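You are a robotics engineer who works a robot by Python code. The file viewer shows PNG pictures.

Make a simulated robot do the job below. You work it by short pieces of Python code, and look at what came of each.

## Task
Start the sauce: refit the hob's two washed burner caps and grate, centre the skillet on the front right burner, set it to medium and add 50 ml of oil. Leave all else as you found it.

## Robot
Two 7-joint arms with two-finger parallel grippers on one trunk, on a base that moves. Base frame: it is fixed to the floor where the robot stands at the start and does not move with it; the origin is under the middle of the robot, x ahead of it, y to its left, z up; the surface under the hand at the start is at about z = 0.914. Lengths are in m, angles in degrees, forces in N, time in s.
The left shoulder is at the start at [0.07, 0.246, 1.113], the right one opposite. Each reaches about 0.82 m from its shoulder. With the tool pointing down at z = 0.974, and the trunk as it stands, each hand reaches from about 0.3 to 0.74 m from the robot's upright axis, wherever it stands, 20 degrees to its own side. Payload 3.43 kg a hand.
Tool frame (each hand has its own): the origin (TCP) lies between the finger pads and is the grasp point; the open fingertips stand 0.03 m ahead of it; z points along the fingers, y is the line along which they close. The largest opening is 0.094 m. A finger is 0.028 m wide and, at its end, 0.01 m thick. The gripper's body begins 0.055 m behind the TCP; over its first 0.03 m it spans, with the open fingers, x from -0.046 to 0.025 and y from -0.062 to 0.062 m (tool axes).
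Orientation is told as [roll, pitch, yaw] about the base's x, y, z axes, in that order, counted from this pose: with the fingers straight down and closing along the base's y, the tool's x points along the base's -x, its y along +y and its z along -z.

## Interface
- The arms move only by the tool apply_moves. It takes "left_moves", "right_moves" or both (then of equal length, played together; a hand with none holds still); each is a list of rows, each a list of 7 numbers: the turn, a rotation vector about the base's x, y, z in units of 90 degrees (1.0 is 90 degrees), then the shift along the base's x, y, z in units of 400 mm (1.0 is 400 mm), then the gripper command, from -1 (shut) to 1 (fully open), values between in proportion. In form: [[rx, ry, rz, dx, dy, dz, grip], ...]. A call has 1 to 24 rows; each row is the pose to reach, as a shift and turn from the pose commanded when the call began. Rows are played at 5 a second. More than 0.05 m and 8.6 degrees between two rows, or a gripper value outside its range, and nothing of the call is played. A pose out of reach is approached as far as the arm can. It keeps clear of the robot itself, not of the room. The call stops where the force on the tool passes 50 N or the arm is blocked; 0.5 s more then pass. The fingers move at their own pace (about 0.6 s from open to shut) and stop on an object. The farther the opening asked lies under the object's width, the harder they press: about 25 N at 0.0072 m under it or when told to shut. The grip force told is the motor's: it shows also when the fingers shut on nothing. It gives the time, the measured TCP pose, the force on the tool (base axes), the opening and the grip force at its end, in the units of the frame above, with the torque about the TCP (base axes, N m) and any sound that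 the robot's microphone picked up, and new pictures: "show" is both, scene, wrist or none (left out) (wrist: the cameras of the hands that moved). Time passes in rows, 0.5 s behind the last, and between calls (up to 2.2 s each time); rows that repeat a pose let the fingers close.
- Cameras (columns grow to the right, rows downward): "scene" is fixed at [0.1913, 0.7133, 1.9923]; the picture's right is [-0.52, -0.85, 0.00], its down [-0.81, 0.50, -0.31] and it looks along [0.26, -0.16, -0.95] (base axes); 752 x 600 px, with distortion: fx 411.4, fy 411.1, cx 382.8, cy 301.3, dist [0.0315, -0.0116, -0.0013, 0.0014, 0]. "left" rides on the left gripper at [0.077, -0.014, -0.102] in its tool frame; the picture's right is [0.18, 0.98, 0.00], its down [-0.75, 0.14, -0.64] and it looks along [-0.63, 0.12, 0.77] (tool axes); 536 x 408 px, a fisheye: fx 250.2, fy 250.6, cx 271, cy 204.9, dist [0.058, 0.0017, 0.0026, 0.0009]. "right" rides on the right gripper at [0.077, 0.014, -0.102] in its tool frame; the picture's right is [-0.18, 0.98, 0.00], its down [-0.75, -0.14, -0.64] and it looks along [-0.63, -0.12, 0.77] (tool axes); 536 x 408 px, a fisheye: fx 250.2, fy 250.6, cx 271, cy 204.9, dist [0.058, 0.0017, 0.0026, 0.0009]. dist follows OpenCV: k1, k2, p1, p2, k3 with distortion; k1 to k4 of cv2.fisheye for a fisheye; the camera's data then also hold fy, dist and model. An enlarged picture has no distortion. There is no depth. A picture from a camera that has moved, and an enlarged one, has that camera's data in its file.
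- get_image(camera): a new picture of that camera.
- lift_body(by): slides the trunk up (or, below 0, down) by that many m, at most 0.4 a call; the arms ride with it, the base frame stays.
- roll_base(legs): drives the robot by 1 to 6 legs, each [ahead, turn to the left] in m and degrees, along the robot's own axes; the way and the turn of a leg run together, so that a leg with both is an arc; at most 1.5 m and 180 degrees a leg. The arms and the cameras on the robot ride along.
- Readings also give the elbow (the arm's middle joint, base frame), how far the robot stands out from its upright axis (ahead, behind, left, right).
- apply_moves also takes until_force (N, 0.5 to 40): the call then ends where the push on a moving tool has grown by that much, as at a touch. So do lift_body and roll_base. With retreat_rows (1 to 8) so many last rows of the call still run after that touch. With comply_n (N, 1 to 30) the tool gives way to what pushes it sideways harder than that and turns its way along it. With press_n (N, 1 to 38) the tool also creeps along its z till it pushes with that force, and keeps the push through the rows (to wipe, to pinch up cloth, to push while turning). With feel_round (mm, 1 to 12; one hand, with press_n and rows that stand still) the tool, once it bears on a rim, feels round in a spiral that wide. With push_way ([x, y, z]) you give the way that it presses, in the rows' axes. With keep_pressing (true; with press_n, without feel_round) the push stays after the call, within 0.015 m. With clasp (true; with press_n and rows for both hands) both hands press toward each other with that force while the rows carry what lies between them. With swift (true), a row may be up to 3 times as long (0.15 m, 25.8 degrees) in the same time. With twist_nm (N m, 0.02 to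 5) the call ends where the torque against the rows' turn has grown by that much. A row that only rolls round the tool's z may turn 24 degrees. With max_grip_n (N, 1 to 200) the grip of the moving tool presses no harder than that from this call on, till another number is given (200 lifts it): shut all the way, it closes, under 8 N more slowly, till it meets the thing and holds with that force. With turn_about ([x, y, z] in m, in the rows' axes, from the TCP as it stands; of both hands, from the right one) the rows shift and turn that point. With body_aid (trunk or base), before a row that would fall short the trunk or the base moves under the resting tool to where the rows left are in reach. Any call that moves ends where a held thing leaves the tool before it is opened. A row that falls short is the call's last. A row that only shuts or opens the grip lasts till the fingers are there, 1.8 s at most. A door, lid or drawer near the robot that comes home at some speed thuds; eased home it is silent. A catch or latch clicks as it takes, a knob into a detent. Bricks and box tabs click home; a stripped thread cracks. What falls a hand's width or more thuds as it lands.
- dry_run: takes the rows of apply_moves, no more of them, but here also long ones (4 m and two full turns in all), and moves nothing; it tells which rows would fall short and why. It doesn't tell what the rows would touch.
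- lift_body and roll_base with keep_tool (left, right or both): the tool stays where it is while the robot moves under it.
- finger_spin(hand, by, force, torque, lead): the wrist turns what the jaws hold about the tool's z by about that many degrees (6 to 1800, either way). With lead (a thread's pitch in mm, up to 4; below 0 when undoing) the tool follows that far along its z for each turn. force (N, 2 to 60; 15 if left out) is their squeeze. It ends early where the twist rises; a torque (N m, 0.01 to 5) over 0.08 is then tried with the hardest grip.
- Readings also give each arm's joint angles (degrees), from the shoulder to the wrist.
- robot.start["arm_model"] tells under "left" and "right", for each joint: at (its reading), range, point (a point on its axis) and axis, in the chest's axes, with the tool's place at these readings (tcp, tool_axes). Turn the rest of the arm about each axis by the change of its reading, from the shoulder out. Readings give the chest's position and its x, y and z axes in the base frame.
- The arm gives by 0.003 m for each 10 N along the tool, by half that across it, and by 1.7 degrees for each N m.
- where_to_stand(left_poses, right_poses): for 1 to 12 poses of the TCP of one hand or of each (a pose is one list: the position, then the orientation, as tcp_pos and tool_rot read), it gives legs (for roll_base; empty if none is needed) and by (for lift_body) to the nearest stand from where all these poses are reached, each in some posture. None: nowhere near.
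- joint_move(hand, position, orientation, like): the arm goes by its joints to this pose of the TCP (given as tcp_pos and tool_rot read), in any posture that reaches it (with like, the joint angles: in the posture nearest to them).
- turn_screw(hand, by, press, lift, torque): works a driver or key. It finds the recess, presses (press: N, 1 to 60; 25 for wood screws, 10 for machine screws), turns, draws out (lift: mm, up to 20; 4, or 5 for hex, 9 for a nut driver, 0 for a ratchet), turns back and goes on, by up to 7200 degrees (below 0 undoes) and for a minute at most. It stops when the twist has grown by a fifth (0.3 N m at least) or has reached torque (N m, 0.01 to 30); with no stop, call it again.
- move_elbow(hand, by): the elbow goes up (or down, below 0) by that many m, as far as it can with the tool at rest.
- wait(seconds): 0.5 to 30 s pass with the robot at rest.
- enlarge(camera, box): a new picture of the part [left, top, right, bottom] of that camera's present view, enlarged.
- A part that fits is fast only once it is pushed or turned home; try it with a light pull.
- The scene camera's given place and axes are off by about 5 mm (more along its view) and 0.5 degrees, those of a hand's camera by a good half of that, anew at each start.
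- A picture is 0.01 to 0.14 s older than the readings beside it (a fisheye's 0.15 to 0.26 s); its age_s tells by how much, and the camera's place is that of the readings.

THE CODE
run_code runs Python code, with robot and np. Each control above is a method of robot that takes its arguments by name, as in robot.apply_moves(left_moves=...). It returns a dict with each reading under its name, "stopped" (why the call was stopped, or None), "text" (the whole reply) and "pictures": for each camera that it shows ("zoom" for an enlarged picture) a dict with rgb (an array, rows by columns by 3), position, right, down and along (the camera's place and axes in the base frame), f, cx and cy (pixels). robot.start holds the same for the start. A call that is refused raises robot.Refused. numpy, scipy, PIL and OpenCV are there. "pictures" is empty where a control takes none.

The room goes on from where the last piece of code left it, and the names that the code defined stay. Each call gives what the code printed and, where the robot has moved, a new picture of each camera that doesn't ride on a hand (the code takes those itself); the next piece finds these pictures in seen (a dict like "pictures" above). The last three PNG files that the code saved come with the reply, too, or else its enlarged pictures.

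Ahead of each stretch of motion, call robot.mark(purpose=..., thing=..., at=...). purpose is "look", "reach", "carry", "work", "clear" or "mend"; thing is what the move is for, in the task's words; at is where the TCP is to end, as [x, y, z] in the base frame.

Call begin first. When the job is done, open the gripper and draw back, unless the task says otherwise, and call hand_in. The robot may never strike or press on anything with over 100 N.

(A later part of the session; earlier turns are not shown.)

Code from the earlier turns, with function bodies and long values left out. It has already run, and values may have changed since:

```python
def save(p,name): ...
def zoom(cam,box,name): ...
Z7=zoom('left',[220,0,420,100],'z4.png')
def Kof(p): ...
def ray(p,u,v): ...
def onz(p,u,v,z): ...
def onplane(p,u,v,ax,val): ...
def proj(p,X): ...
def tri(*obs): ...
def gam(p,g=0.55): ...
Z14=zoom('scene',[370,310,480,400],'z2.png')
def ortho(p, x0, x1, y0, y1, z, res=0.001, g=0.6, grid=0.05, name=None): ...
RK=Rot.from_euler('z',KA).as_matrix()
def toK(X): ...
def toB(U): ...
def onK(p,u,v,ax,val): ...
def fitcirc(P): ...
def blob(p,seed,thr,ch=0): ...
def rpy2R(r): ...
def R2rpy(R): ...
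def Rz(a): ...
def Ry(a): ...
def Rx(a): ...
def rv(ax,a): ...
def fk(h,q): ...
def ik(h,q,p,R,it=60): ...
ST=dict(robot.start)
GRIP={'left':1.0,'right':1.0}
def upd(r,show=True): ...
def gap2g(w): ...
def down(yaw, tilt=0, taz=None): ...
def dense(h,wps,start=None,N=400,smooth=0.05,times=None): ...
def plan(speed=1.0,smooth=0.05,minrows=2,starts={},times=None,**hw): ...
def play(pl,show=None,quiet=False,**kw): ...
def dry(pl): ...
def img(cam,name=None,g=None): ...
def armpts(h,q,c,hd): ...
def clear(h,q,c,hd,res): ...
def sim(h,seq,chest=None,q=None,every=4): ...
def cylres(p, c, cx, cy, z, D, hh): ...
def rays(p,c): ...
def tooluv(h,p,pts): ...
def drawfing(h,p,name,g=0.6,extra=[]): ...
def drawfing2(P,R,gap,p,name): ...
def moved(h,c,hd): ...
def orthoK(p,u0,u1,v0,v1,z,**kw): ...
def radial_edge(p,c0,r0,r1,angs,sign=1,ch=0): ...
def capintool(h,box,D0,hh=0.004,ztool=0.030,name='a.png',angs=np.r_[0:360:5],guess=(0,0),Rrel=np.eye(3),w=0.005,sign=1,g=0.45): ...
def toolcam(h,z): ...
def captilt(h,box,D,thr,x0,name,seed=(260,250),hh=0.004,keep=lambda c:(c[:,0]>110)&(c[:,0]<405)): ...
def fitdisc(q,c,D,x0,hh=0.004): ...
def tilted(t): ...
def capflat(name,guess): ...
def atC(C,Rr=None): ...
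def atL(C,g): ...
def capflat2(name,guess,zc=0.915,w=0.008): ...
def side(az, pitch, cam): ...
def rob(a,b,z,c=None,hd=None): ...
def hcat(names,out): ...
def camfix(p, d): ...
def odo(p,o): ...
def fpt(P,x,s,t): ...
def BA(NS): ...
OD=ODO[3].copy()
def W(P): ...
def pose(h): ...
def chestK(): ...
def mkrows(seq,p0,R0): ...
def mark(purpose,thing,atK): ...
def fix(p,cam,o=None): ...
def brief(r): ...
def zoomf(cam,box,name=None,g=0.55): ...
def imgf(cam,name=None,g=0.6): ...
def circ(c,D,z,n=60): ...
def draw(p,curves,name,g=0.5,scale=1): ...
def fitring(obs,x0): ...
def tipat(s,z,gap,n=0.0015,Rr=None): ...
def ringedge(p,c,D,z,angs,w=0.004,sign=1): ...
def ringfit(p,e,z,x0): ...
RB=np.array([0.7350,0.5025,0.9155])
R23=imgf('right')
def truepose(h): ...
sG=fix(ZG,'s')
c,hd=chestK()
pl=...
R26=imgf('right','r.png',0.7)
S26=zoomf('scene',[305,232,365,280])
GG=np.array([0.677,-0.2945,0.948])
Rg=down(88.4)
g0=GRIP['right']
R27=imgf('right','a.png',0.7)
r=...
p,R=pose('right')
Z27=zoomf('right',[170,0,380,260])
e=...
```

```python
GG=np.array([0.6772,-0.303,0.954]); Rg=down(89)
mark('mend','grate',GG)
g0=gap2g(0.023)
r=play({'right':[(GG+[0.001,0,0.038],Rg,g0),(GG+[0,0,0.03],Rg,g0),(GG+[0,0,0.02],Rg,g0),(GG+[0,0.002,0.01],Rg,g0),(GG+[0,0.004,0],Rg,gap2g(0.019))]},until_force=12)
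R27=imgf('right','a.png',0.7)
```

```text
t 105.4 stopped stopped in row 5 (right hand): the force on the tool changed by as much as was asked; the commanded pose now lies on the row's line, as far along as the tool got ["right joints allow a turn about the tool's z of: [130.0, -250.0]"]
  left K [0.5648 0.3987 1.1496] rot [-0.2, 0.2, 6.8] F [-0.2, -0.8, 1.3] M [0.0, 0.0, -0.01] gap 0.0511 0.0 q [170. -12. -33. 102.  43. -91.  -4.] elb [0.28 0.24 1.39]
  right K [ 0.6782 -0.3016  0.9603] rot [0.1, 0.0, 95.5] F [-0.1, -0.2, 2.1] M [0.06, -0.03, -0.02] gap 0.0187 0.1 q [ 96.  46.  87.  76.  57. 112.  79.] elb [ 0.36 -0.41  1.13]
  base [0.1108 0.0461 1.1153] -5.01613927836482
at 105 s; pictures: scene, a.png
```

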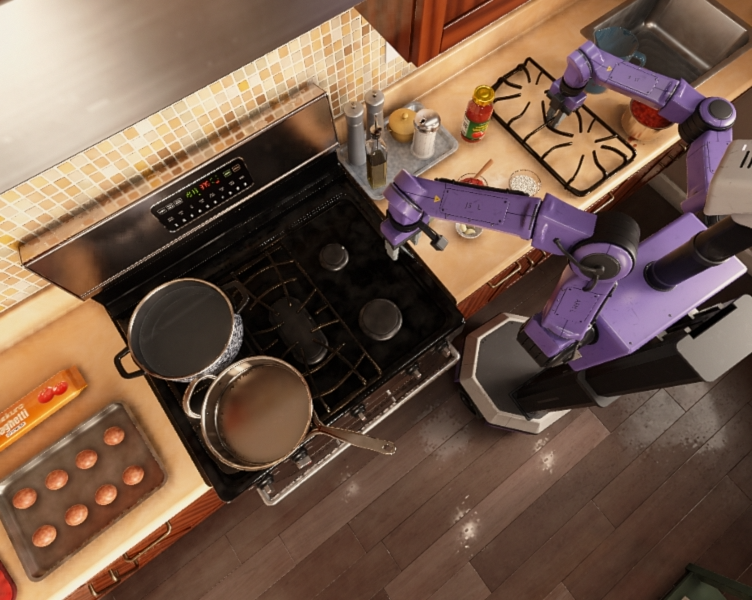

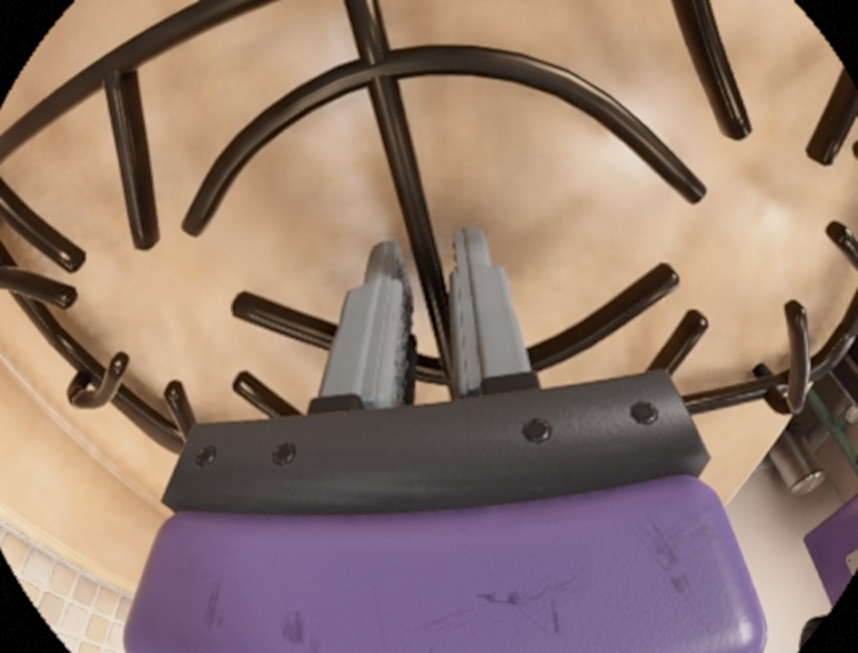

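```python
p,R=pose('right'); t=p+[-0.0007,0.001,-0.001]
r=play({'right':[(t,Rg,gap2g(0.01)),(t,Rg,-1)]})
GRASP_G=pose('right'); R27=imgf('right','a.png',0.7); R27t=toolcam('right',R27)
S27=zoomf('scene',[480,50,650,205])
if r['right_finger_gap']>0.003 and not r['stopped']:
    p,R=pose('right')
    mark('carry','grate',[0.61,0.48,0.945])
    r=play({'right':[(p+[0,0,h],R,-1) for h in(0.005,0.013,0.024,0.035)]})
    R28=imgf('right','b.png',0.7)
```

```text
t 106.0 stopped None ["right joints allow a turn about the tool's z of: [140.0, -250.0]"]
  left K [0.5647 0.3988 1.1497] rot [-0.2, 0.2, 6.8] F [-0.4, 0.8, -0.3] M [0.0, -0.02, 0.01] gap 0.0511 0.1 q [170. -12. -33. 102.  43. -91.  -4.] elb [0.28 0.24 1.39]
  right K [ 0.6779 -0.3018  0.9613] rot [0.1, 0.3, 96.4] F [-1.8, -2.3, 5.7] M [0.07, -0.01, -0.07] gap 0.0105 25.1 q [ 96.  46.  86.  76.  57. 112.  79.] elb [ 0.36 -0.41  1.14]
  base [0.1108 0.0461 1.1155] -5.01613927836482
t 107.5 stopped stopped in row 4 (right hand): the force on the tool passed its limit at 61 N (the readings are from after the stop); the commanded pose is now the measured one ["right joints allow a turn about the tool's z of: [100.0, -250.0]"]
  left K [0.5665 0.3972 1.1502] rot [0.0, 0.3, 6.9] F [0.3, -0.1, 0.9] M [0.0, 0.0, -0.02] gap 0.0511 0.0 q [170. -12. -33. 102.  43. -91.  -4.] elb [0.28 0.24 1.39]
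  right K [ 0.6786 -0.3018  0.9669] rot [0.1, 0.6, 96.4] F [3.7, -1.6, -7.9] M [0.01, -0.16, 0.0] gap 0.0082 24.7 q [ 97.  46.  86.  77.  57. 113.  78.] elb [ 0.36 -0.41  1.14]
  base [0.1134 0.0462 1.115 ] -5.01613927836482
at 108 s; hardest force stop 61 N; pictures: scene, a.png, b.png
```

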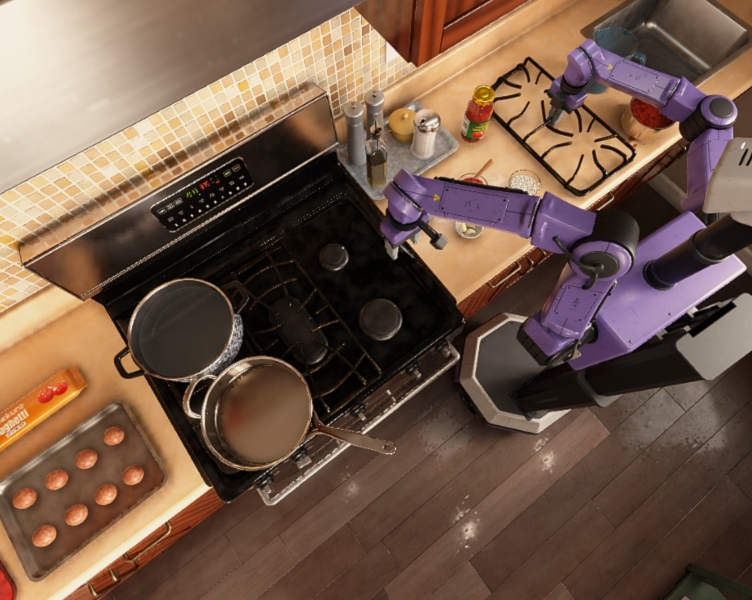

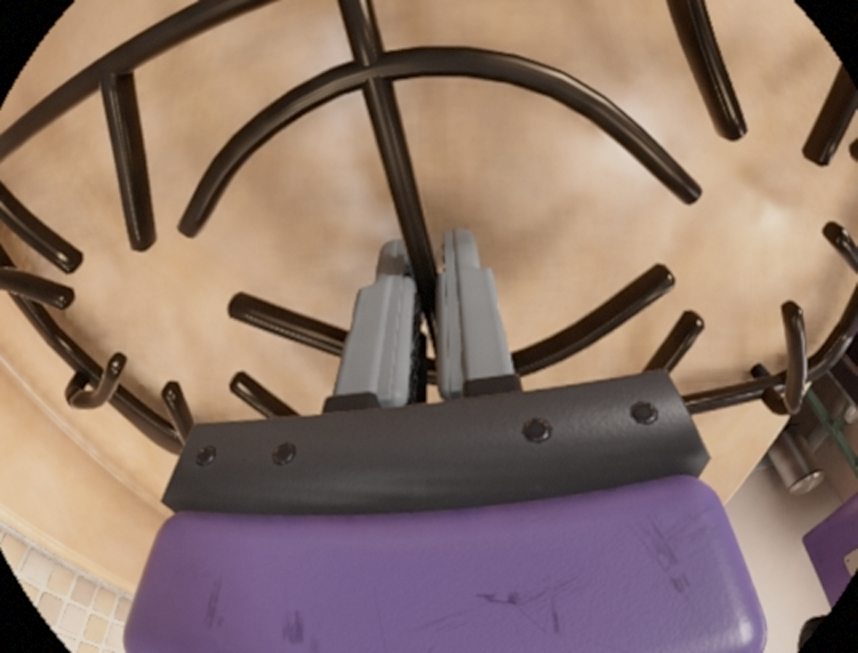

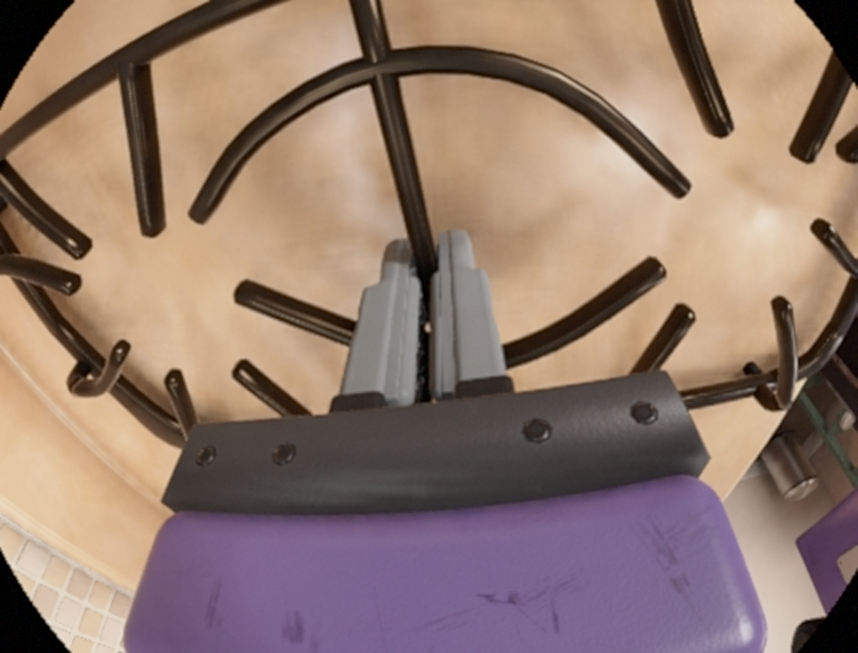

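```python
print(r['text'])
S28=zoomf('scene',[480,50,650,205])
a=orthoK(S27,0.40,0.95,-0.48,-0.10,0.958,res=0.0006,grid=0,g=0.7); b=orthoK(S28,0.40,0.95,-0.48,-0.10,0.958,res=0.0006,grid=0,g=0.7); c=orthoK(sG,0.40,0.95,-0.48,-0.10,0.958,res=0.0006,grid=0,g=0.7)
save(np.stack([a[...,0],b[...,0],c[...,0]],2),'a.png')
zoomf('right',[0,80,140,280],'b.png'); zoomf('right',[420,100,536,280],'c.png');
```

```text
time_s: 107.5
left_tcp_pos: [0.4906, 0.4551, 1.1502]
left_tool_rot: [0.0, 0.3, 6.9]
left_ft_force: [0.3, -0.1, 0.9]
left_moment: [0.0, 0.0, -0.02]
left_finger_gap: 0.0511
left_grasp_force: 0.0
left_joint angles: [169.6, -11.5, -33.2, 101.7, 42.8, -91.3, -3.7]
left_elbow: [0.221, 0.2611, 1.3924]
right_tcp_pos: [0.6872, -0.225, 0.9669]
right_tool_rot: [0.1, 0.6, 96.4]
right_ft_force: [3.7, -1.6, -7.9]
right_moment: [0.01, -0.16, 0.0]
right_finger_gap: 0.0082
right_grasp_force: 24.7
right_joint angles: [97.4, 46.5, 85.9, 76.7, 56.7, 113.4, 78.3]
right_elbow: [0.3867, -0.3732, 1.1396]
right joints allow a turn about the tool's z of: [100.0, -250.0]
trunk travel left (down, up): [-0.695, 0.145]
robot x, y, heading: [0.0813, 0.0549, 2.0]
stands out: [0.645, 0.272, 0.446, 0.504]
chest position: [0.0837, 0.0514, 1.115]
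chest axes: [[0.9994, 0.0338, -0.002], [-0.0338, 0.9994, 0.0009], [0.002, -0.0008, 1.0]]
stops so far: 4, the hardest at 61 N
stopped in row 4 (right hand): the force on the tool passed its limit at 61 N (the readings are from after the stop); the commanded pose is now the measured one
at 108 s; pictures: a.png, b.png, c.png
```

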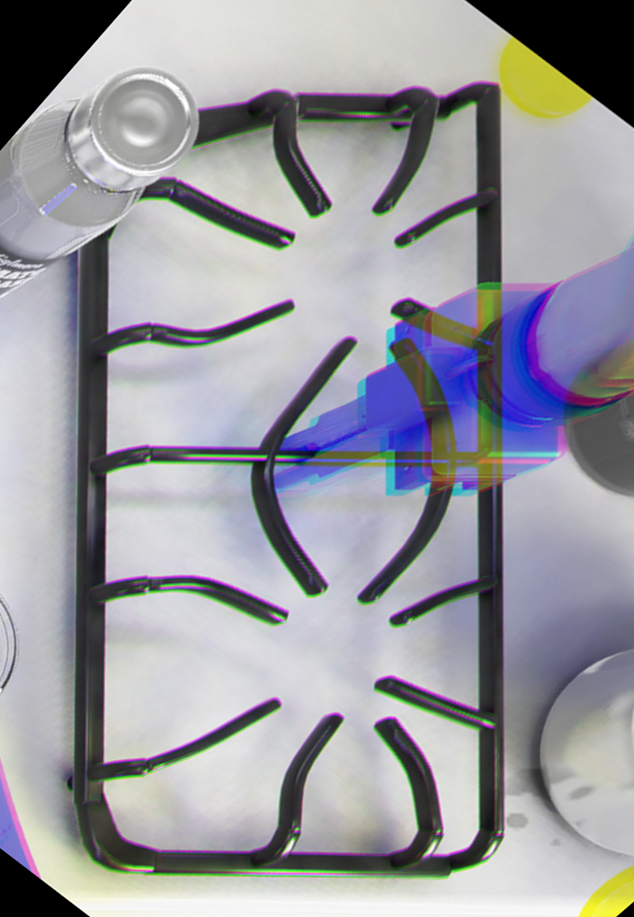

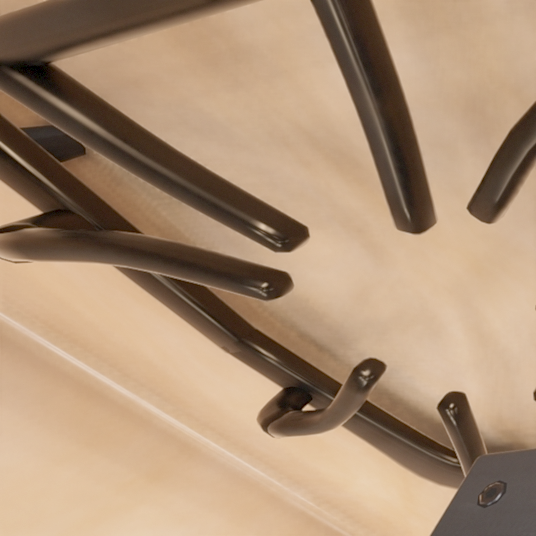

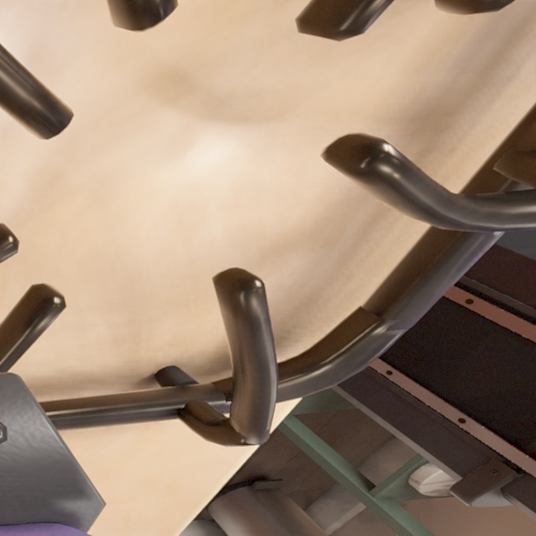

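```python
p,R=pose('right')
mark('carry','grate',[0.61,0.48,0.945])
r=play({'right':[(p+[0,0,h],R,-1) for h in(0.002,0.004,0.006,0.008,0.010,0.0115)]})
R29=imgf('right','b.png',0.7)
```

```text
t 109.1 stopped None ["right joints allow a turn about the tool's z of: [100.0, -250.0]"]
  left K [0.567  0.3967 1.1505] rot [0.0, 0.4, 6.8] F [0.4, 0.2, -0.4] M [0.0, 0.02, 0.01] gap 0.0511 0.1 q [170. -12. -33. 102.  43. -91.  -4.] elb [0.28 0.24 1.39]
  right K [ 0.6802 -0.3017  0.9685] rot [0.5, 0.9, 96.3] F [-0.7, 1.6, -21.4] M [-0.18, -0.11, -0.01] gap 0.0082 25.7 q [ 98.  46.  85.  76.  57. 114.  78.] elb [ 0.36 -0.41  1.14]
  base [0.1138 0.0458 1.1148] -5.01613927836482
at 109 s; pictures: scene, b.png
```

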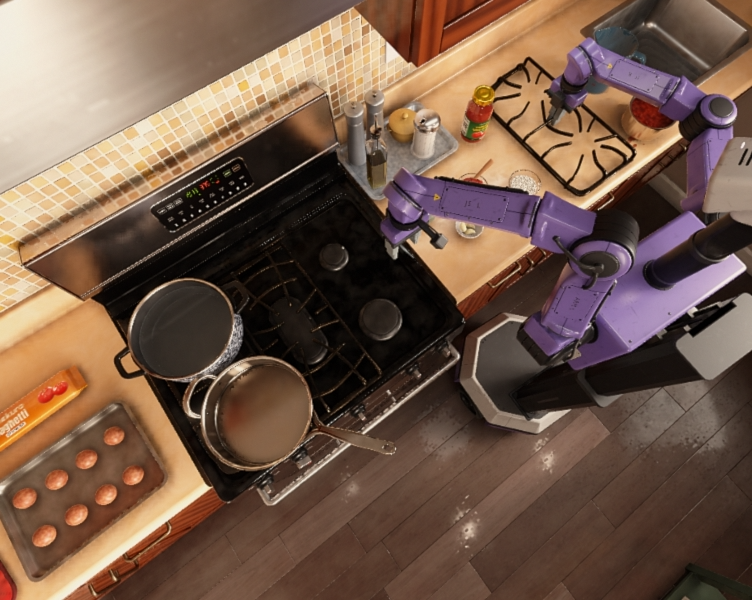

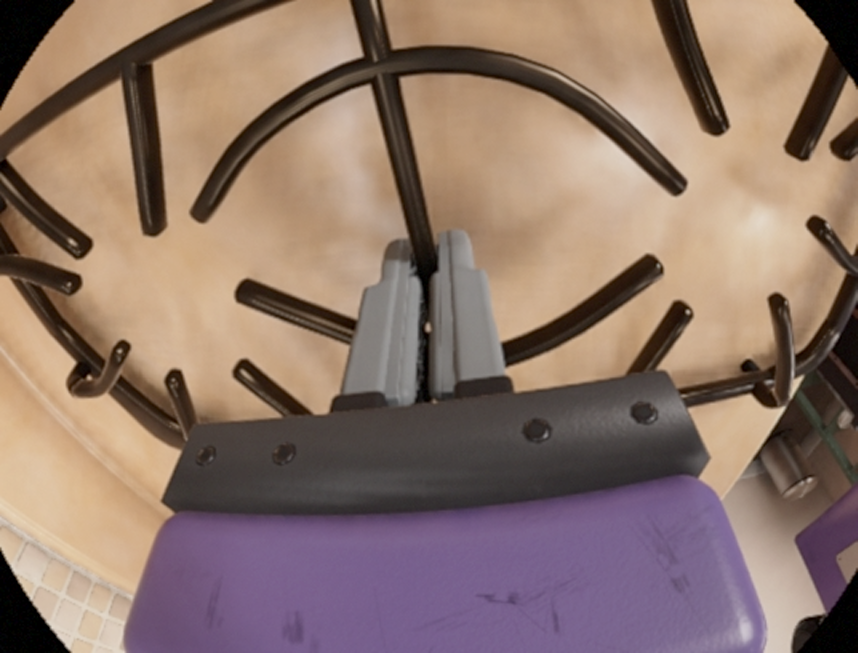

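```python
p,R=pose('right')
r=play({'right':[(p+[0,0,h],R,-1) for h in(0.002,0.005,0.008,0.012,0.016,0.020,0.023)]})
R29=imgf('right','b.png',0.7)
```

```text
t 111.0 stopped stopped in row 7 (right hand): the held thing left the tool; the commanded pose is now the measured one ["right joints allow a turn about the tool's z of: [130.0, -250.0]"]
  left K [0.5664 0.3979 1.1509] rot [-0.1, 0.3, 6.9] F [-0.3, -0.3, 0.2] M [0.03, 0.03, 0.0] gap 0.0511 0.1 q [170. -12. -33. 102.  43. -91.  -4.] elb [0.28 0.24 1.39]
  right K [ 0.6792 -0.3016  1.0002] rot [0.5, 0.6, 96.5] F [0.7, 0.2, 0.2] M [0.03, -0.01, 0.03] gap 0.0 19.6 q [102.  45.  85.  75.  57. 118.  75.] elb [ 0.36 -0.41  1.16]
  base [0.1137 0.0461 1.1158] -5.01613927836482
at 111 s; pictures: scene, b.png
```

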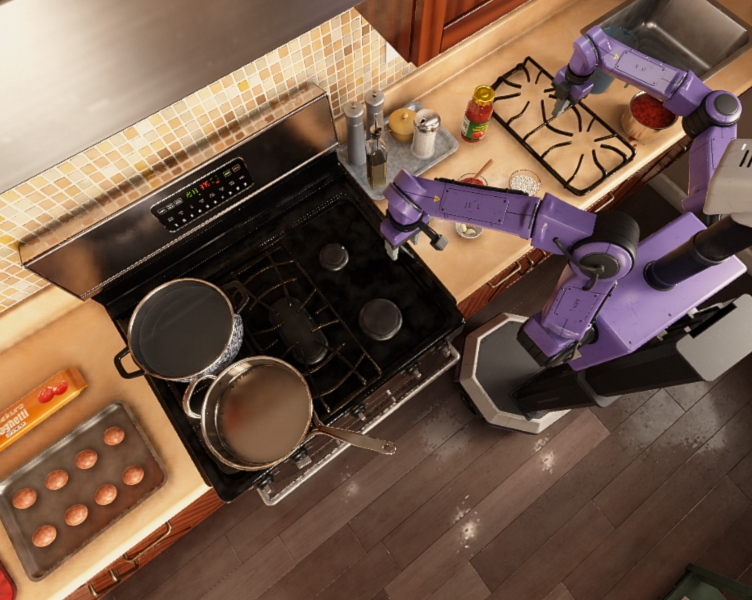

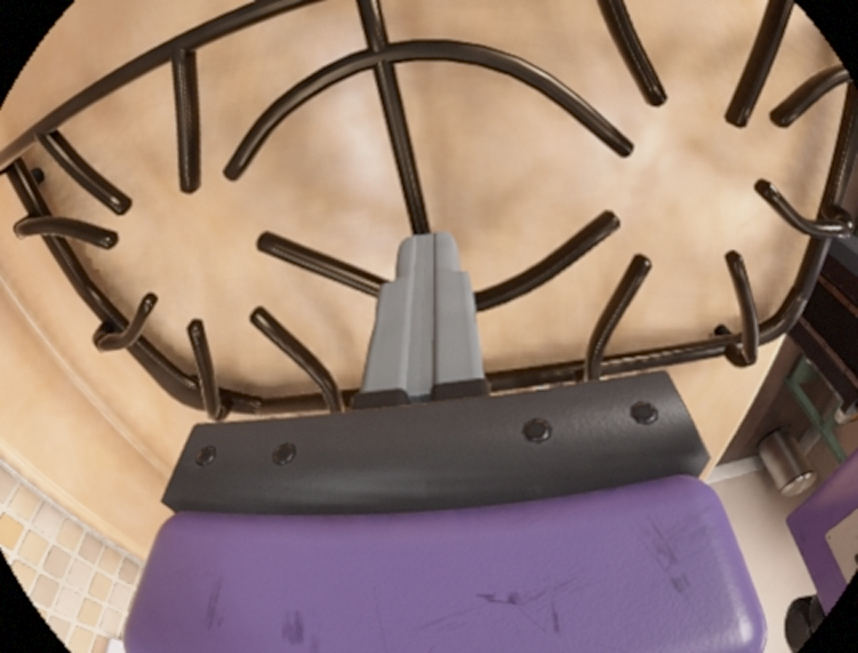

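```python
S30=zoomf('scene',[480,50,650,205])
orthoK(S30,0.40,0.93,-0.44,-0.12,0.959,res=0.0005,grid=0.02,name='a.png',g=0.7)
R30=imgf('right')
orthoK(R30,0.40,0.93,-0.44,-0.12,0.959,res=0.0005,grid=0.02,name='b.png',g=0.7)
hcat(['a.png','b.png'],'m1.png')
Za=zoomf('scene',[535,80,595,128]); drawfing2(*truepose('right'),Za,'c.png')
Zb=zoomf('scene',[365,220,425,268]); drawfing2(*truepose('left'),Zb,'d.png'); hcat(['c.png','d.png'],'m2.png'); hcat(['m1.png'],'m1.png'); hcat(['m2.png'],'m2.png')
import os
for n in 'abcd': os.remove(n+'.png')
```

```text
c.png -1 0 [[325.0, 378.0], [242.0, 434.0]]
c.png -1 0.01 [[296.0, 351.0], [213.0, 408.0]]
c.png 1 0 [[325.0, 378.0], [242.0, 434.0]]
c.png 1 0.01 [[354.0, 404.0], [271.0, 461.0]]
d.png -1 0 [[619.0, 306.0], [526.0, 199.0]]
d.png -1 0.01 [[661.0, 276.0], [567.0, 170.0]]
d.png 1 0 [[405.0, 458.0], [312.0, 349.0]]
d.png 1 0.01 [[362.0, 488.0], [270.0, 378.0]]
at 111 s; pictures: m1.png, m2.png
```

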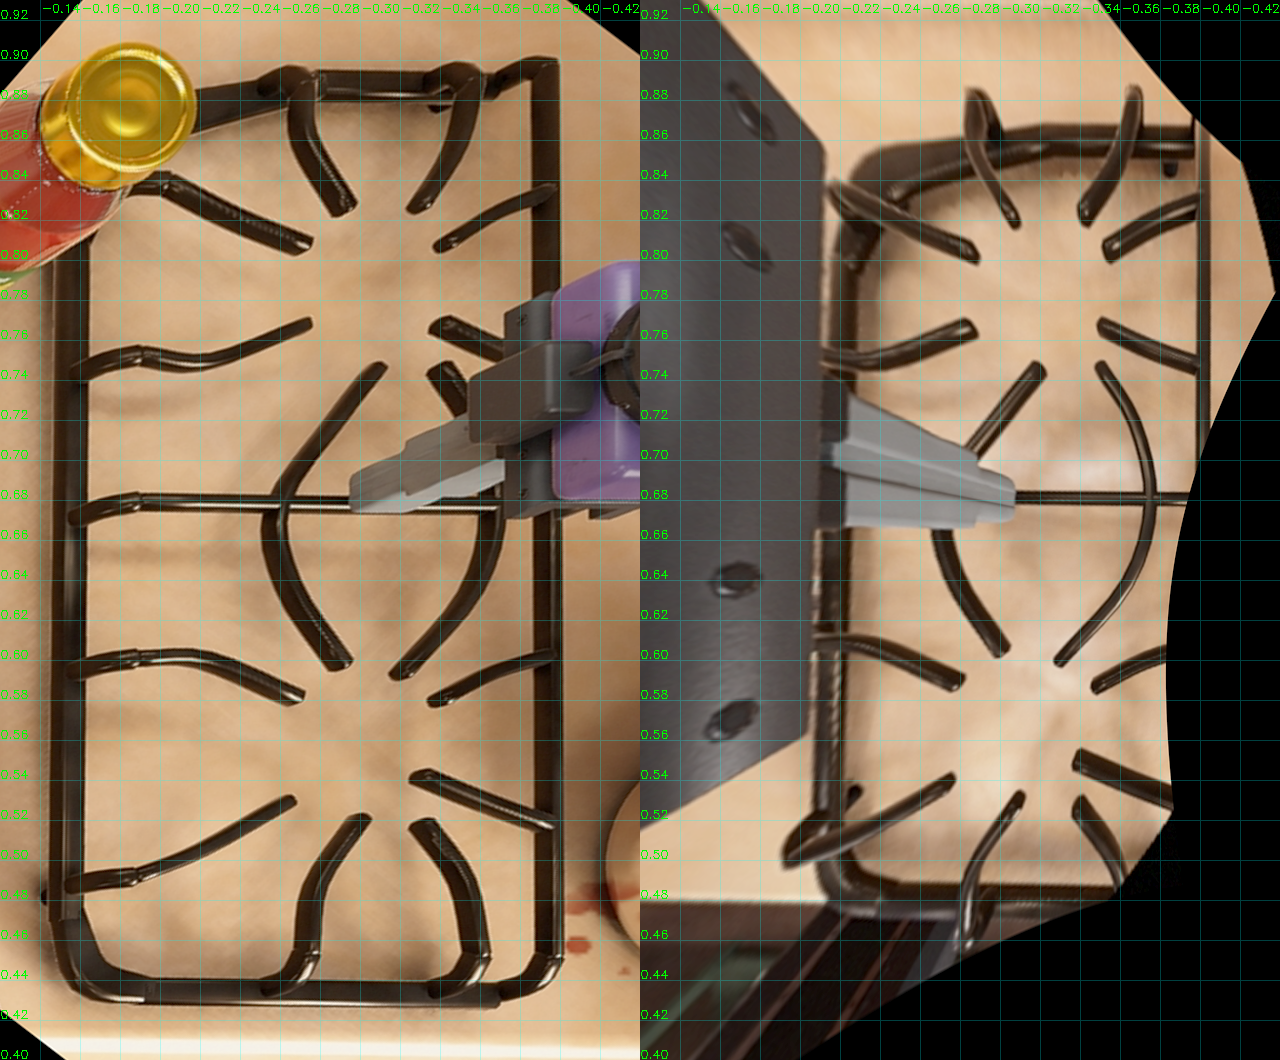

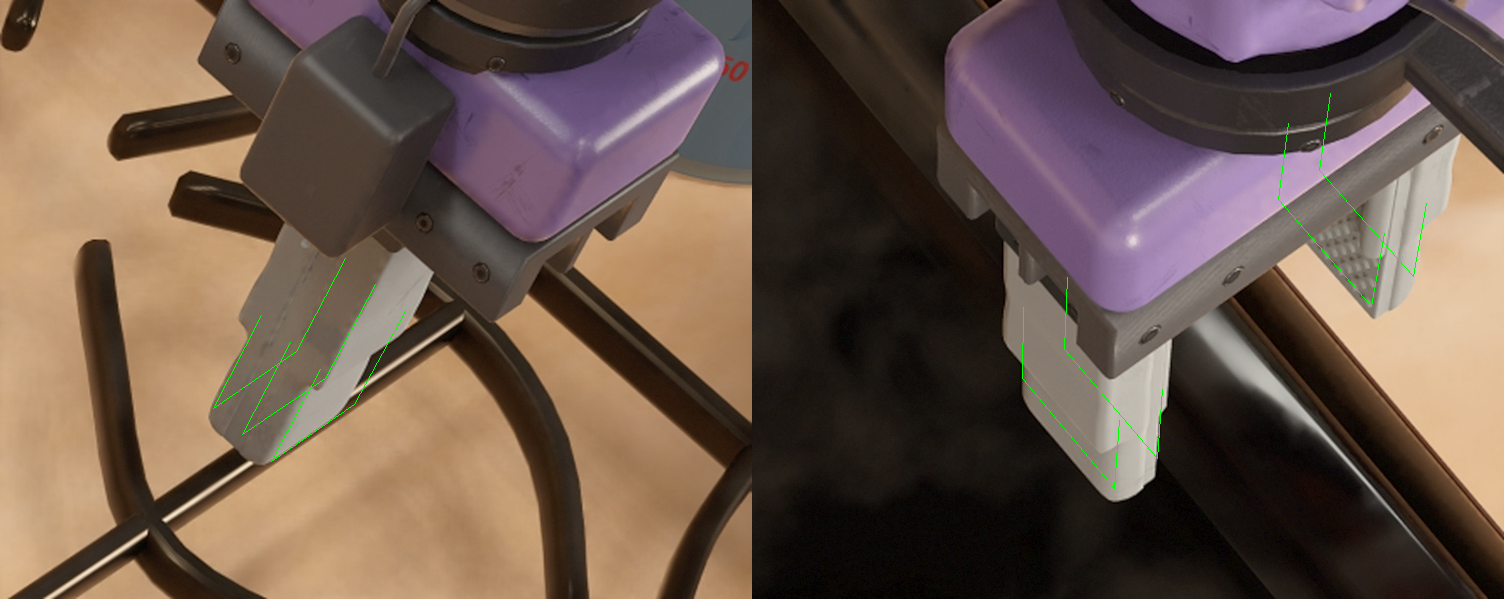

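```python
GC0=np.array([0.675,-0.290,0.951])     # grate frame on the counter (yaw 0)
GC1=np.array([0.613,0.479,0.935])      # on the hob (yaw 180)
def grips(tl,tr):
    return {'left':(np.array([0.172,0.002,0.001]),down(-152,tl,28)),'right':(np.array([-0.172,-0.001,0.001]),down(148,tr,148))}
def gpose(G,h,c,a,dz=0): return (c+Rz(a)@G[h][0]+[0,0,dz],Rz(a)@G[h][1],-1)
def toR(st,p,R): return Rz(-st[2])@(p-[st[0],st[1],0]),Rz(-st[2])@R
def fromR(st,p,R): return Rz(st[2])@p+[st[0],st[1],0],Rz(st[2])@R
def here(): c,hd=chestK(); return (c[0],c[1],hd)
def armgap(ql,qr):
    A=armpts('left',ql,np.zeros(3),0);B=armpts('right',qr,np.zeros(3),0)
    return min(np.linalg.norm(a[0]-b[0])-a[1]-b[1] for a in A for b in B)
def trial(s0,s1,tl,tr,verbose=False):
    G=grips(tl,tr); H=here(); seqs={}
    c0=toR(s0,GC0,np.eye(3))[0]; c1=toR(s1,GC1,np.eye(3))[0]; a0=-s0[2]; a1=180-s1[2]
    for h in G:
        key=[gpose(G,h,c0,a0,0.06),gpose(G,h,c0,a0),gpose(G,h,c0,a0,0.06)]
        key+=[gpose(G,h,c0+(c1-c0)*s,a0+(a1-a0)*s,0.06+0.016*s) for s in np.linspace(0.15,1,7)]+[gpose(G,h,c1,a1)]
        seqs[h]=[(*fromR(H,p,R),g) for p,R,g in key]
    txt=robot.dry_run(**{h+'_moves':[[float(x) for x in r] for r in mkrows(s,*pose(h))] for h,s in seqs.items()})['text']
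    print(s0,s1,tl,tr,'c0',c0[:2],'c1',c1[:2],txt[:330])
    return seqs
for s0_,s1_,t in [((0.11,-0.25,-22),(0.05,0.36,32),15),((0.11,-0.20,-30),(0.05,0.32,38),12),((0.11,-0.14,-38),(0.05,0.30,42),10),((0.11,-0.08,-45),(0.06,0.26,48),12),((0.11,-0.27,-15),(0.04,0.42,25),25)]:
    trial(s0_,s1_,t,t)
```

```text
(0.11, -0.25, -22) (0.05, 0.36, 32) 15 15 c0 [0.5388 0.1746] c1 [ 0.5405 -0.1974] left hand would fall short: row 10 (row 10: the arm would meet the robot's body; short by 0.009 m and 2.0 degrees; another posture of the arm reaches the last pose; with body_aid the robot looks for a place from which the rows are in reach)
right hand would fall short: row 9, 10, 11 (row 9: joint 6, 7 at its end (1 is at the sho
(0.11, -0.2, -30) (0.05, 0.32, 38) 12 12 c0 [0.5343 0.2046] c1 [ 0.5415 -0.2213] right hand would fall short: row 10, 11 (row 10: joint 3, 7 at its end (1 is at the shoulder); short by 0.005 m and 26.0 degrees; another posture of the arm reaches the last pose; with body_aid the robot looks for a place from which the rows are in reach)
(0.11, -0.14, -38) (0.05, 0.3, 42) 10 10 c0 [0.5376 0.2296] c1 [ 0.5382 -0.2437] right hand would fall short: row 10, 11 (row 10: joint 3, 7 at its end (1 is at the shoulder); short by 0.004 m and 26.0 degrees; another posture of the arm reaches the last pose; with body_aid the robot looks for a place from which the rows are in reach)
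(0.11, -0.08, -45) (0.06, 0.26, 48) 12 12 c0 [0.548 0.251] c1 [ 0.5328 -0.2644] right hand would fall short: row 10, 11 (row 10: joint 3, 7 at its end (1 is at the shoulder); short by 0.006 m and 26.0 degrees; another posture of the arm reaches the last pose; with body_aid the robot looks for a place from which the rows are in reach)
(0.11, -0.27, -15) (0.04, 0.42, 25) 25 25 c0 [0.5509 0.1269] c1 [ 0.5442 -0.1887] right hand would fall short: row 9, 10, 11 (row 9: joint 3, 7 at its end (1 is at the shoulder); short by 0.005 m and 29.0 degrees; another posture of the arm reaches the last pose; with body_aid the robot looks for a place from which the rows are in reach)
at 111 s; pictures: scene
```

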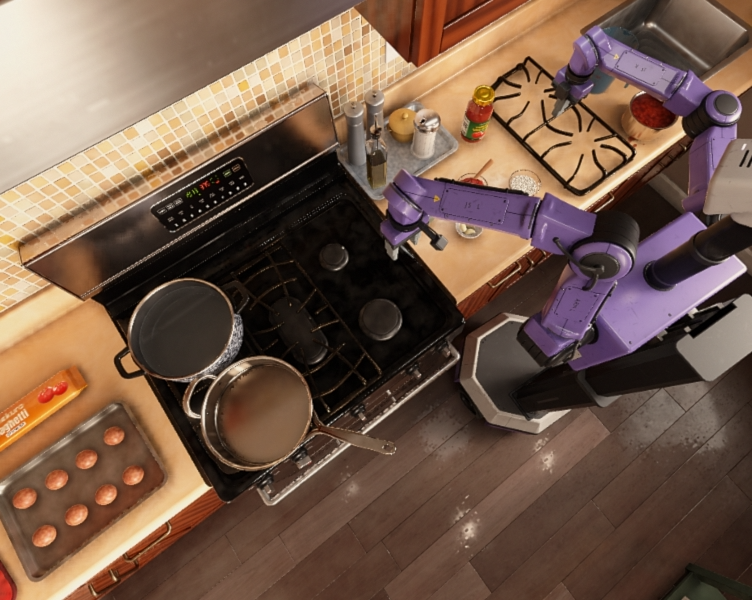

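```python
def grips(tl,tr):
    return {'left':(np.array([0.8255,-0.2435,0.952])-GC0,down(-115,tl,65)),'right':(np.array([0.493,-0.356,0.952])-GC0,down(22,tr,202))}
def trial2(s0,s1,tl,tr):
    seqs=trial(s0,s1,tl,tr); c,hd=chestK(); Q={}
    for h,s in seqs.items():
        q=np.array(ST[h+'_joint angles'],float); st=pose(h); Q[h]=[]
        for w in s:
            q=sim(h,plan(starts={h:st},**{h:[w]})[h],q=q,every=0); st=w[:2]; Q[h].append(q)
        print('  ',h,np.round(Q[h][1]),np.round(Q[h][6]),np.round(Q[h][-1]))
    print('   gaps',np.round([armgap(a,b) for a,b in zip(Q['left'],Q['right'])],2))
for s0_,s1_,t in [((0.11,-0.14,-28),(0.05,0.36,38),15),((0.11,-0.06,-38),(0.05,0.32,45),15),((0.113,0.0,-48),(0.06,0.28,52),15),((0.113,0.046,-58),(0.06,0.30,50),8)]:
    trial2(s0_,s1_,t,15)
```

```text
(0.11, -0.14, -28) (0.05, 0.36, 38) 15 15 c0 [0.5693 0.1328] c1 [ 0.5169 -0.2528] left hand would fall short: row 10 (row 10: the arm would meet the robot's body; short by 0.084 m and 14.0 degrees; another posture of the arm reaches the last pose; with body_aid the robot looks for a place from which the rows are in reach)
   left [109.  -8.  -9.  33.  25. -94. -54.] [149. -23.  11.  82.  41. -92.  22.] [125. -23.  55.  71.  -0. -74. 110.]
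   right [ 91.  14.  92.  90.  48. 134. 157.] [108.  37.  75.  75.  53. 114.  63.] [95. 33. 79. 53. 64. 89. 10.]
   gaps [0.07 0.07 0.07 0.12 0.15 0.16 0.16 0.16 0.14 0.04 0.06]
(0.11, -0.06, -38) (0.05, 0.32, 45) 15 15 c0 [0.5868 0.1666] c1 [ 0.5105 -0.2857] left hand would fall short: row 9 (row 9: the arm would meet the robot's body; short by 0.009 m and 1.0 degrees; another posture of the arm reaches the last pose; with body_aid the robot looks for a place from which the rows are in reach)
   left [108.  -3. -12.  30.  27. -97. -48.] [148. -23.  11.  81.  40. -93.  23.] [115. -23.  63.  64. -11. -84. 113.]
   right [ 94.   8.  88.  77.  48. 132. 141.] [108.  37.  75.  74.  53. 114.  62.] [96. 40. 78. 56. 63. 89. 14.]
   gaps [0.09 0.09 0.09 0.13 0.15 0.16 0.16 0.16 0.14 0.05 0.07]
(0.113, 0.0, -48) (0.06, 0.28, 52) 15 15 c0 [0.5916 0.2236] c1 [ 0.4973 -0.3133] left hand would fall short: row 9 (row 9: the arm would meet the robot's body; short by 0.021 m and 2.0 degrees; another posture of the arm reaches the last pose; with body_aid the robot looks for a place from which the rows are in reach)
   left [111.   2. -15.  36.  27. -95. -46.] [149. -23.  11.  84.  41. -92.  21.] [103. -23.  76.  58. -25. -96. 118.]
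   right [ 96.  -5.  85.  58.  49. 130. 125.] [108.  37.  76.  75.  52. 114.  63.] [98. 47. 77. 61. 61. 90. 19.]
   gaps [0.09 0.1  0.09 0.13 0.15 0.16 0.16 0.16 0.15 0.07 0.09]
(0.113, 0.046, -58) (0.06, 0.3, 50) 8 15 c0 [0.5828 0.2986] c1 [ 0.4926 -0.3086] left hand would fall short: row 9 (row 9: the arm would meet the robot's body; short by 0.009 m and 1.0 degrees; another posture of the arm reaches the last pose; with body_aid the robot looks for a place from which the rows are in reach)
right hand would fall short: row 1, 2, 3 (row 1: joint 2 at its end (1 is at the shoulder);
   left [118.  11. -18.  47.  28. -86. -51.] [159. -23.  10.  98.  41. -78.  14.] [107. -23.  74.  64. -30. -91. 123.]
   right [ 92. -23.  90.  31.  38. 130. 107.] [100.  31.  88.  72.  41. 121.  56.] [91. 48. 90. 63. 51. 95. 15.]
   gaps [0.12 0.12 0.12 0.15 0.17 0.17 0.17 0.17 0.16 0.05 0.07]
at 111 s; pictures: scene
```

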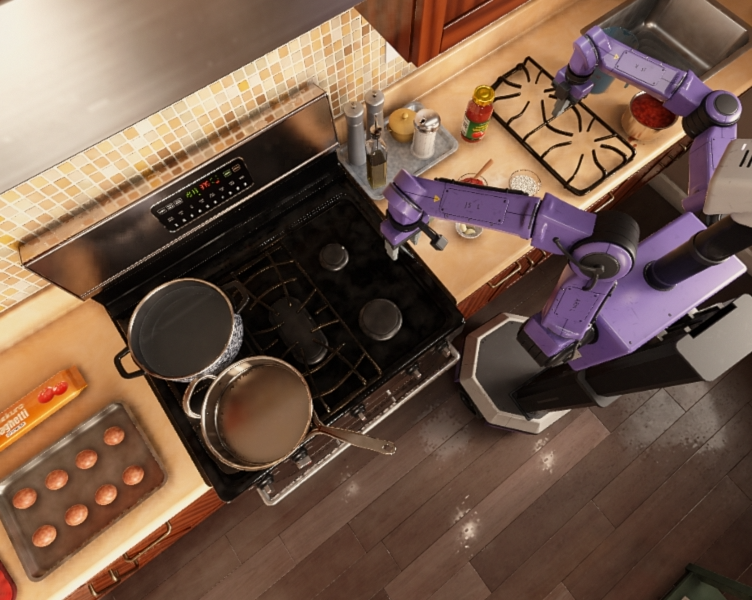

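```python
YR=-20
def grips(tl,tr):
    return {'left':(np.array([0.847,-0.288,0.952])-GC0,down(-152,tl,28)),'right':(np.array([0.494,-0.2865,0.952])-GC0,down(YR,tr,180+YR))}
for s0_,s1_,tl,tr in [((0.11,-0.08,-45),(0.05,0.31,42),12,12),((0.11,-0.06,-48),(0.04,0.32,42),15,15),((0.113,-0.04,-50),(0.04,0.34,38),18,18),((0.113,-0.06,-48),(0.05,0.33,45),15,5)]:
    trial2(s0_,s1_,tl,tr)
X,e=tri((fix(Z14,'s'),131,541),(fix(Z7,'l',[0,0,0]),221,247)); print('drawer handle',toK(X),e)
X,e=tri((fix(Z14,'s'),590,322),(fix(Z7,'l',[0,0,0]),82,178)); print('oven handle',toK(X),e)
```

```text
(0.11, -0.08, -45) (0.05, 0.31, 42) 12 12 c0 [0.548 0.251] c1 [ 0.5315 -0.2511] left hand would fall short: row 10 (row 10: the arm would meet the robot's body; short by 0.046 m and 5.0 degrees; another posture of the arm reaches the last pose; with body_aid the robot looks for a place from which the rows are in reach)
   left [118.   6.  -7.  48.  13. -76. -91.] [150. -23.   3.  87.  35. -83. -22.] [129. -23.  47.  72.   5. -82.  67.]
   right [ 76. -11. 110.  70.  17. 149. 172.] [ 98.  37.  93.  82.  36. 138.  93.] [ 90.  38.  91.  54.  43. 107.  44.]
   gaps [0.05 0.06 0.05 0.12 0.15 0.17 0.17 0.17 0.17 0.13 0.13]
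(0.11, -0.06, -48) (0.04, 0.32, 42) 15 15 c0 [0.549 0.266] c1 [ 0.5322 -0.2653] left hand would fall short: row 10 (row 10: the arm would meet the robot's body; short by 0.069 m and 8.0 degrees; another posture of the arm reaches the last pose; with body_aid the robot looks for a place from which the rows are in reach)
   left [119.   6.  -9.  51.  11. -74. -89.] [149. -23.   3.  85.  34. -86. -17.] [122. -23.  52.  65.   2. -90.  73.]
   right [ 82. -14. 103.  61.  32. 142. 172.] [104.  34.  83.  80.  43. 133.  95.] [ 94.  40.  82.  56.  49. 102.  47.]
   gaps [0.05 0.06 0.05 0.1  0.14 0.15 0.15 0.15 0.15 0.11 0.12]
(0.113, -0.04, -50) (0.04, 0.34, 38) 18 18 c0 [0.5528 0.2698] c1 [ 0.5371 -0.2432] left hand would fall short: row 10 (row 10: the arm would meet the robot's body; short by 0.02 m and 3.0 degrees; another posture of the arm reaches the last pose; with body_aid the robot looks for a place from which the rows are in reach)
   left [119.   5. -11.  51.   9. -72. -87.] [148. -23.   2.  85.  34. -90. -13.] [125. -23.  47.  67.  10. -89.  72.]
   right [ 89. -16.  94.  54.  48. 136. 171.] [109.  28.  74.  74.  51. 127.  95.] [98. 35. 74. 56. 55. 97. 50.]
   gaps [0.04 0.05 0.04 0.09 0.12 0.14 0.14 0.14 0.13 0.1  0.1 ]
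(0.113, -0.06, -48) (0.05, 0.33, 45) 15 5 c0 [0.547  0.2637] c1 [ 0.5035 -0.2927] left hand would fall short: row 10 (row 10: the arm would meet the robot's body; short by 0.096 m and 11.0 degrees; another posture of the arm reaches the last pose; with body_aid the robot looks for a place from which the rows are in reach)
   left [120.   6.  -9.  52.  11. -73. -89.] [151. -23.   7.  87.  32. -85. -16.] [117. -23.  60.  64.  -6. -94.  79.]
   right [ 73. -10. 112.  74.  11. 146. 172.] [ 90.  45. 103.  90.  35. 138.  94.] [ 87.  47.  98.  58.  43. 113.  38.]
   gaps [0.05 0.06 0.05 0.12 0.16 0.18 0.18 0.18 0.18 0.14 0.14]
drawer handle [0.3462 0.5586 0.3396] [0.0304, 0.0304]
oven handle [0.2977 0.3695 0.7348] [0.0, 0.0]
at 111 s; pictures: scene
```

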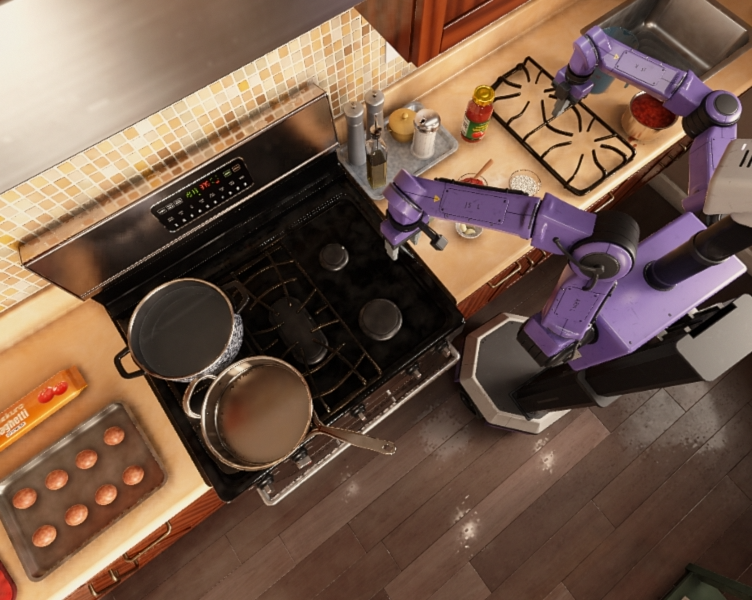

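```python
YR=-18; G=grips(15,15); SP=(0.113,-0.05,-50)
c,hd=chestK()
def ikw(h,p,R,seed,chest=None):
    c,hd=chest or chestK(); return ik(h,seed,Rz(-hd)@(p-c),Rz(-hd)@R,it=200)
pL=rob(0.42,0.39,1.09); RL=down(hd-95)
for seed in ([110,55,60,100,-30,-110,-60],[125,45,45,105,-10,-100,-70]):
    qL,e=ikw('left',pL,RL,seed); print('target',np.round(qL),e)
    q0=np.array(ST['left_joint angles'])
    for s in np.linspace(0,1,6):
        q=q0+(qL-q0)*s; P,R,pts,_=fk('left',q); print(np.round(Rz(hd)@P+c,3),np.round(Rz(hd)@R[:,2],2),'elb',np.round(Rz(hd)@pts[3]+c,2),clear('left',q,c,hd,{}))
    for s1_ in [(0.04,0.38,32),(0.03,0.36,35)]:
        c0=toR(SP,GC0,np.eye(3))[0]; c1=toR(s1_,GC1,np.eye(3))[0]; a0=-SP[2]; a1=180-s1_[2]; H=here()
        key=[gpose(G,'left',c0,a0)]+[gpose(G,'left',c0+(c1-c0)*s,a0+(a1-a0)*s,0.05) for s in np.linspace(0,1,5)]+[gpose(G,'left',c1,a1)]
        q=qL; st=(pL,RL)
        for p,R,g in key:
            w=(*fromR(H,p,R),g); q=sim('left',plan(starts={'left':st},left=[w])['left'],q=q,every=0); st=w[:2]; print('   ',np.round(q),np.round(fk('left',q)[2][3],2))
```

```text
target [ 145.   78.   57.  109.  -22. -136.  -14.] 6.16399262916122e-06
[0.566 0.398 1.151] [-0. -0. -1.] elb [0.28 0.24 1.39] {}
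[0.54  0.354 1.071] [-0.38 -0.09 -0.92] elb [0.31 0.32 1.39] {}
[0.521 0.322 1.04 ] [-0.55 -0.04 -0.84] elb [0.33 0.39 1.35] {}
[0.524 0.312 1.039] [-0.5   0.03 -0.86] elb [0.34 0.46 1.3 ] {}
[0.546 0.333 1.058] [-0.3   0.03 -0.95] elb [0.33 0.52 1.24] {}
[0.566 0.398 1.09 ] [ 0. -0. -1.] elb [0.29 0.56 1.18] {}
    [ 105.   37.   63.   53.  -54. -100.  -58.] [0.31 0.4  0.05]
    [ 109.   36.   64.   51.  -50. -107.  -57.] [0.31 0.4  0.07]
    [ 119.   38.   55.   75.  -39. -112.  -12.] [0.29 0.4  0.1 ]
    [ 127.   29.   50.   90.  -25. -107.   26.] [0.29 0.37 0.14]
    [130.  11.  52.  92. -12. -96.  57.] [0.3  0.28 0.17]
    [129. -14.  57.  74.   2. -90.  84.] [0.29 0.15 0.16]
    [124. -16.  54.  75.  -2. -83.  81.] [0.3  0.14 0.14]
    [ 105.   37.   63.   53.  -54. -100.  -58.] [0.31 0.4  0.05]
    [ 109.   36.   64.   51.  -50. -107.  -57.] [0.31 0.4  0.07]
    [ 118.   37.   56.   74.  -39. -111.  -13.] [0.3 0.4 0.1]
    [ 125.   27.   51.   87.  -25. -107.   24.] [0.3  0.36 0.14]
    [128.   9.  53.  88. -11. -98.  55.] [0.31 0.27 0.17]
    [126. -17.  56.  68.   3. -94.  82.] [0.3  0.14 0.15]
    [122. -19.  53.  69.  -1. -87.  79.] [0.31 0.13 0.13]
target [ 170.   71.   28.  109.  -24. -123.  -25.] 7.566794328865681e-06
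[0.566 0.398 1.151] [-0. -0. -1.] elb [0.28 0.24 1.39] {}
[0.541 0.386 1.098] [-0.26 -0.09 -0.96] elb [0.29 0.31 1.39] {}
[0.527 0.374 1.072] [-0.39 -0.08 -0.92] elb [0.29 0.39 1.37] {}
[0.528 0.369 1.063] [-0.38 -0.02 -0.92] elb [0.29 0.46 1.34] {}
[0.544 0.375 1.07 ] [-0.24  0.01 -0.97] elb [0.28 0.51 1.28] {}
[0.566 0.398 1.09 ] [ 0. -0. -1.] elb [0.27 0.55 1.22] {}
    [112.  33.  44.  53. -43. -92. -63.] [0.31 0.39 0.08]
    [116.  32.  45.  51. -39. -98. -62.] [0.31 0.38 0.09]
    [ 128.   30.   38.   75.  -31. -100.  -21.] [0.29 0.38 0.14]
    [136.  20.  35.  90. -17. -95.  14.] [0.28 0.33 0.18]
    [139.   3.  41.  92.  -1. -88.  44.] [0.28 0.24 0.2 ]
    [137. -21.  47.  74.  16. -87.  74.] [0.26 0.12 0.18]
    [132. -23.  44.  75.  13. -79.  71.] [0.28 0.11 0.16]
    [112.  33.  44.  53. -43. -92. -63.] [0.31 0.39 0.08]
    [116.  32.  45.  51. -39. -98. -62.] [0.31 0.38 0.09]
    [ 127.   30.   38.   74.  -31. -100.  -22.] [0.29 0.37 0.14]
    [135.  19.  36.  87. -17. -96.  13.] [0.29 0.32 0.18]
    [137.   1.  41.  88.  -0. -90.  43.] [0.28 0.23 0.2 ]
    [134. -23.  47.  68.  17. -91.  73.] [0.27 0.11 0.16]
    [127. -23.  47.  69.   9. -84.  72.] [0.29 0.11 0.14]
at 111 s; pictures: none, as the robot has not moved
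```

```python
def jmove(h,p,R,like):
    P=Rz(-OD[2])@(toB(p)-[OD[0],OD[1],0]); o=R2rpy(Rz(-OD[2])@RK@R)
    return upd(robot.joint_move(hand=h,position=[float(x) for x in P],orientation=[float(x) for x in o],like=[float(x) for x in like]))
pL=rob(0.45,0.37,1.095); RL=down(hd-95)
qL,e=ikw('left',pL,RL,[110,55,62,100,-30,-110,-60]); print(qL,e)
mark('reach','grate',gpose(G,'left',GC0,0)[0])
r=jmove('left',pL,RL,qL)
if not r['stopped']:
    pl=plan(right=[(pose('right')[0]+[-0.02,0.03,0.06],down(86),gap2g(0.015)),(rob(0.47,0.04,1.10),down(hd+50),gap2g(0.026))],smooth=0.1)
    sim('right',pl['right']); dry(pl)
    mark('reach','grate',gpose(G,'right',GC0,0)[0])
    r=play(pl)
    for s1_ in [(0.04,0.38,32),(0.03,0.36,35),(0.03,0.42,28)]: trial(SP,s1_,15,15)
```

```text
[ 141.3683   70.5434   58.0722  103.5881  -24.0675 -129.399   -17.7598] 1.1011033547028305e-06
t 114.1 stopped None []
  left K [0.5934 0.3761 1.0954] rot [0.0, -0.2, -93.1] F [0.3, 0.0, 0.7] M [0.03, 0.02, -0.03] gap 0.0511 0.0 q [ 142.   70.   58.  103.  -24. -129.  -18.] elb [0.31 0.54 1.2 ]
  right K [ 0.6797 -0.3007  1.0001] rot [0.5, 0.6, 96.5] F [-0.1, 0.4, -0.3] M [0.0, 0.0, 0.02] gap 0.0 19.6 q [102.  45.  85.  74.  57. 118.  75.] elb [ 0.36 -0.41  1.16]
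  base [0.1119 0.0457 1.1163] -5.01613927836482
0 [ 0.674 -0.291  1.016] [103.  45.  85.  76.  57. 120.  77.] err 0.000 elb [ 0.36 -0.41  1.16] {}
4 [ 0.629 -0.142  1.076] [106.  35.  93.  86.  56. 129. 113.] err 0.000 elb [ 0.39 -0.37  1.19] {}
8 [0.588 0.026 1.098] [104.  11. 100.  80.  53. 133. 150.] err 0.000 elb [ 0.44 -0.26  1.19] {}
9 [0.584 0.044 1.1  ] [105.   8. 101.  78.  53. 134. 154.] err 0.000 elb [ 0.44 -0.24  1.19] {}
10 rows: every row is in reach
t 116.9 stopped None ["right joints allow a turn about the tool's z of: [40.0, -330.0]"]
  left K [0.5937 0.3763 1.0951] rot [0.0, -0.2, -93.1] F [0.2, -0.1, 1.1] M [0.04, 0.01, -0.01] gap 0.0511 0.0 q [ 142.   70.   57.  103.  -24. -129.  -18.] elb [0.31 0.54 1.2 ]
  right K [0.5817 0.0451 1.1009] rot [-0.1, 0.0, 51.8] F [0.5, 0.5, 0.4] M [-0.02, 0.0, -0.01] gap 0.026 0.0 q [106.   9. 100.  79.  54. 133. 155.] elb [ 0.44 -0.25  1.2 ]
  base [0.112  0.0462 1.1163] -5.01613927836482
(0.113, -0.05, -50) (0.04, 0.38, 32) 15 15 c0 [0.5451 0.2762] c1 [ 0.5384 -0.2197] every row is in reach
(0.113, -0.05, -50) (0.03, 0.36, 35) 15 15 c0 [0.5451 0.2762] c1 [ 0.5458 -0.2369] every row is in reach
(0.113, -0.05, -50) (0.03, 0.42, 28) 15 15 c0 [0.5451 0.2762] c1 [ 0.5425 -0.2216] every row is in reach
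at 117 s; pictures: scene
```

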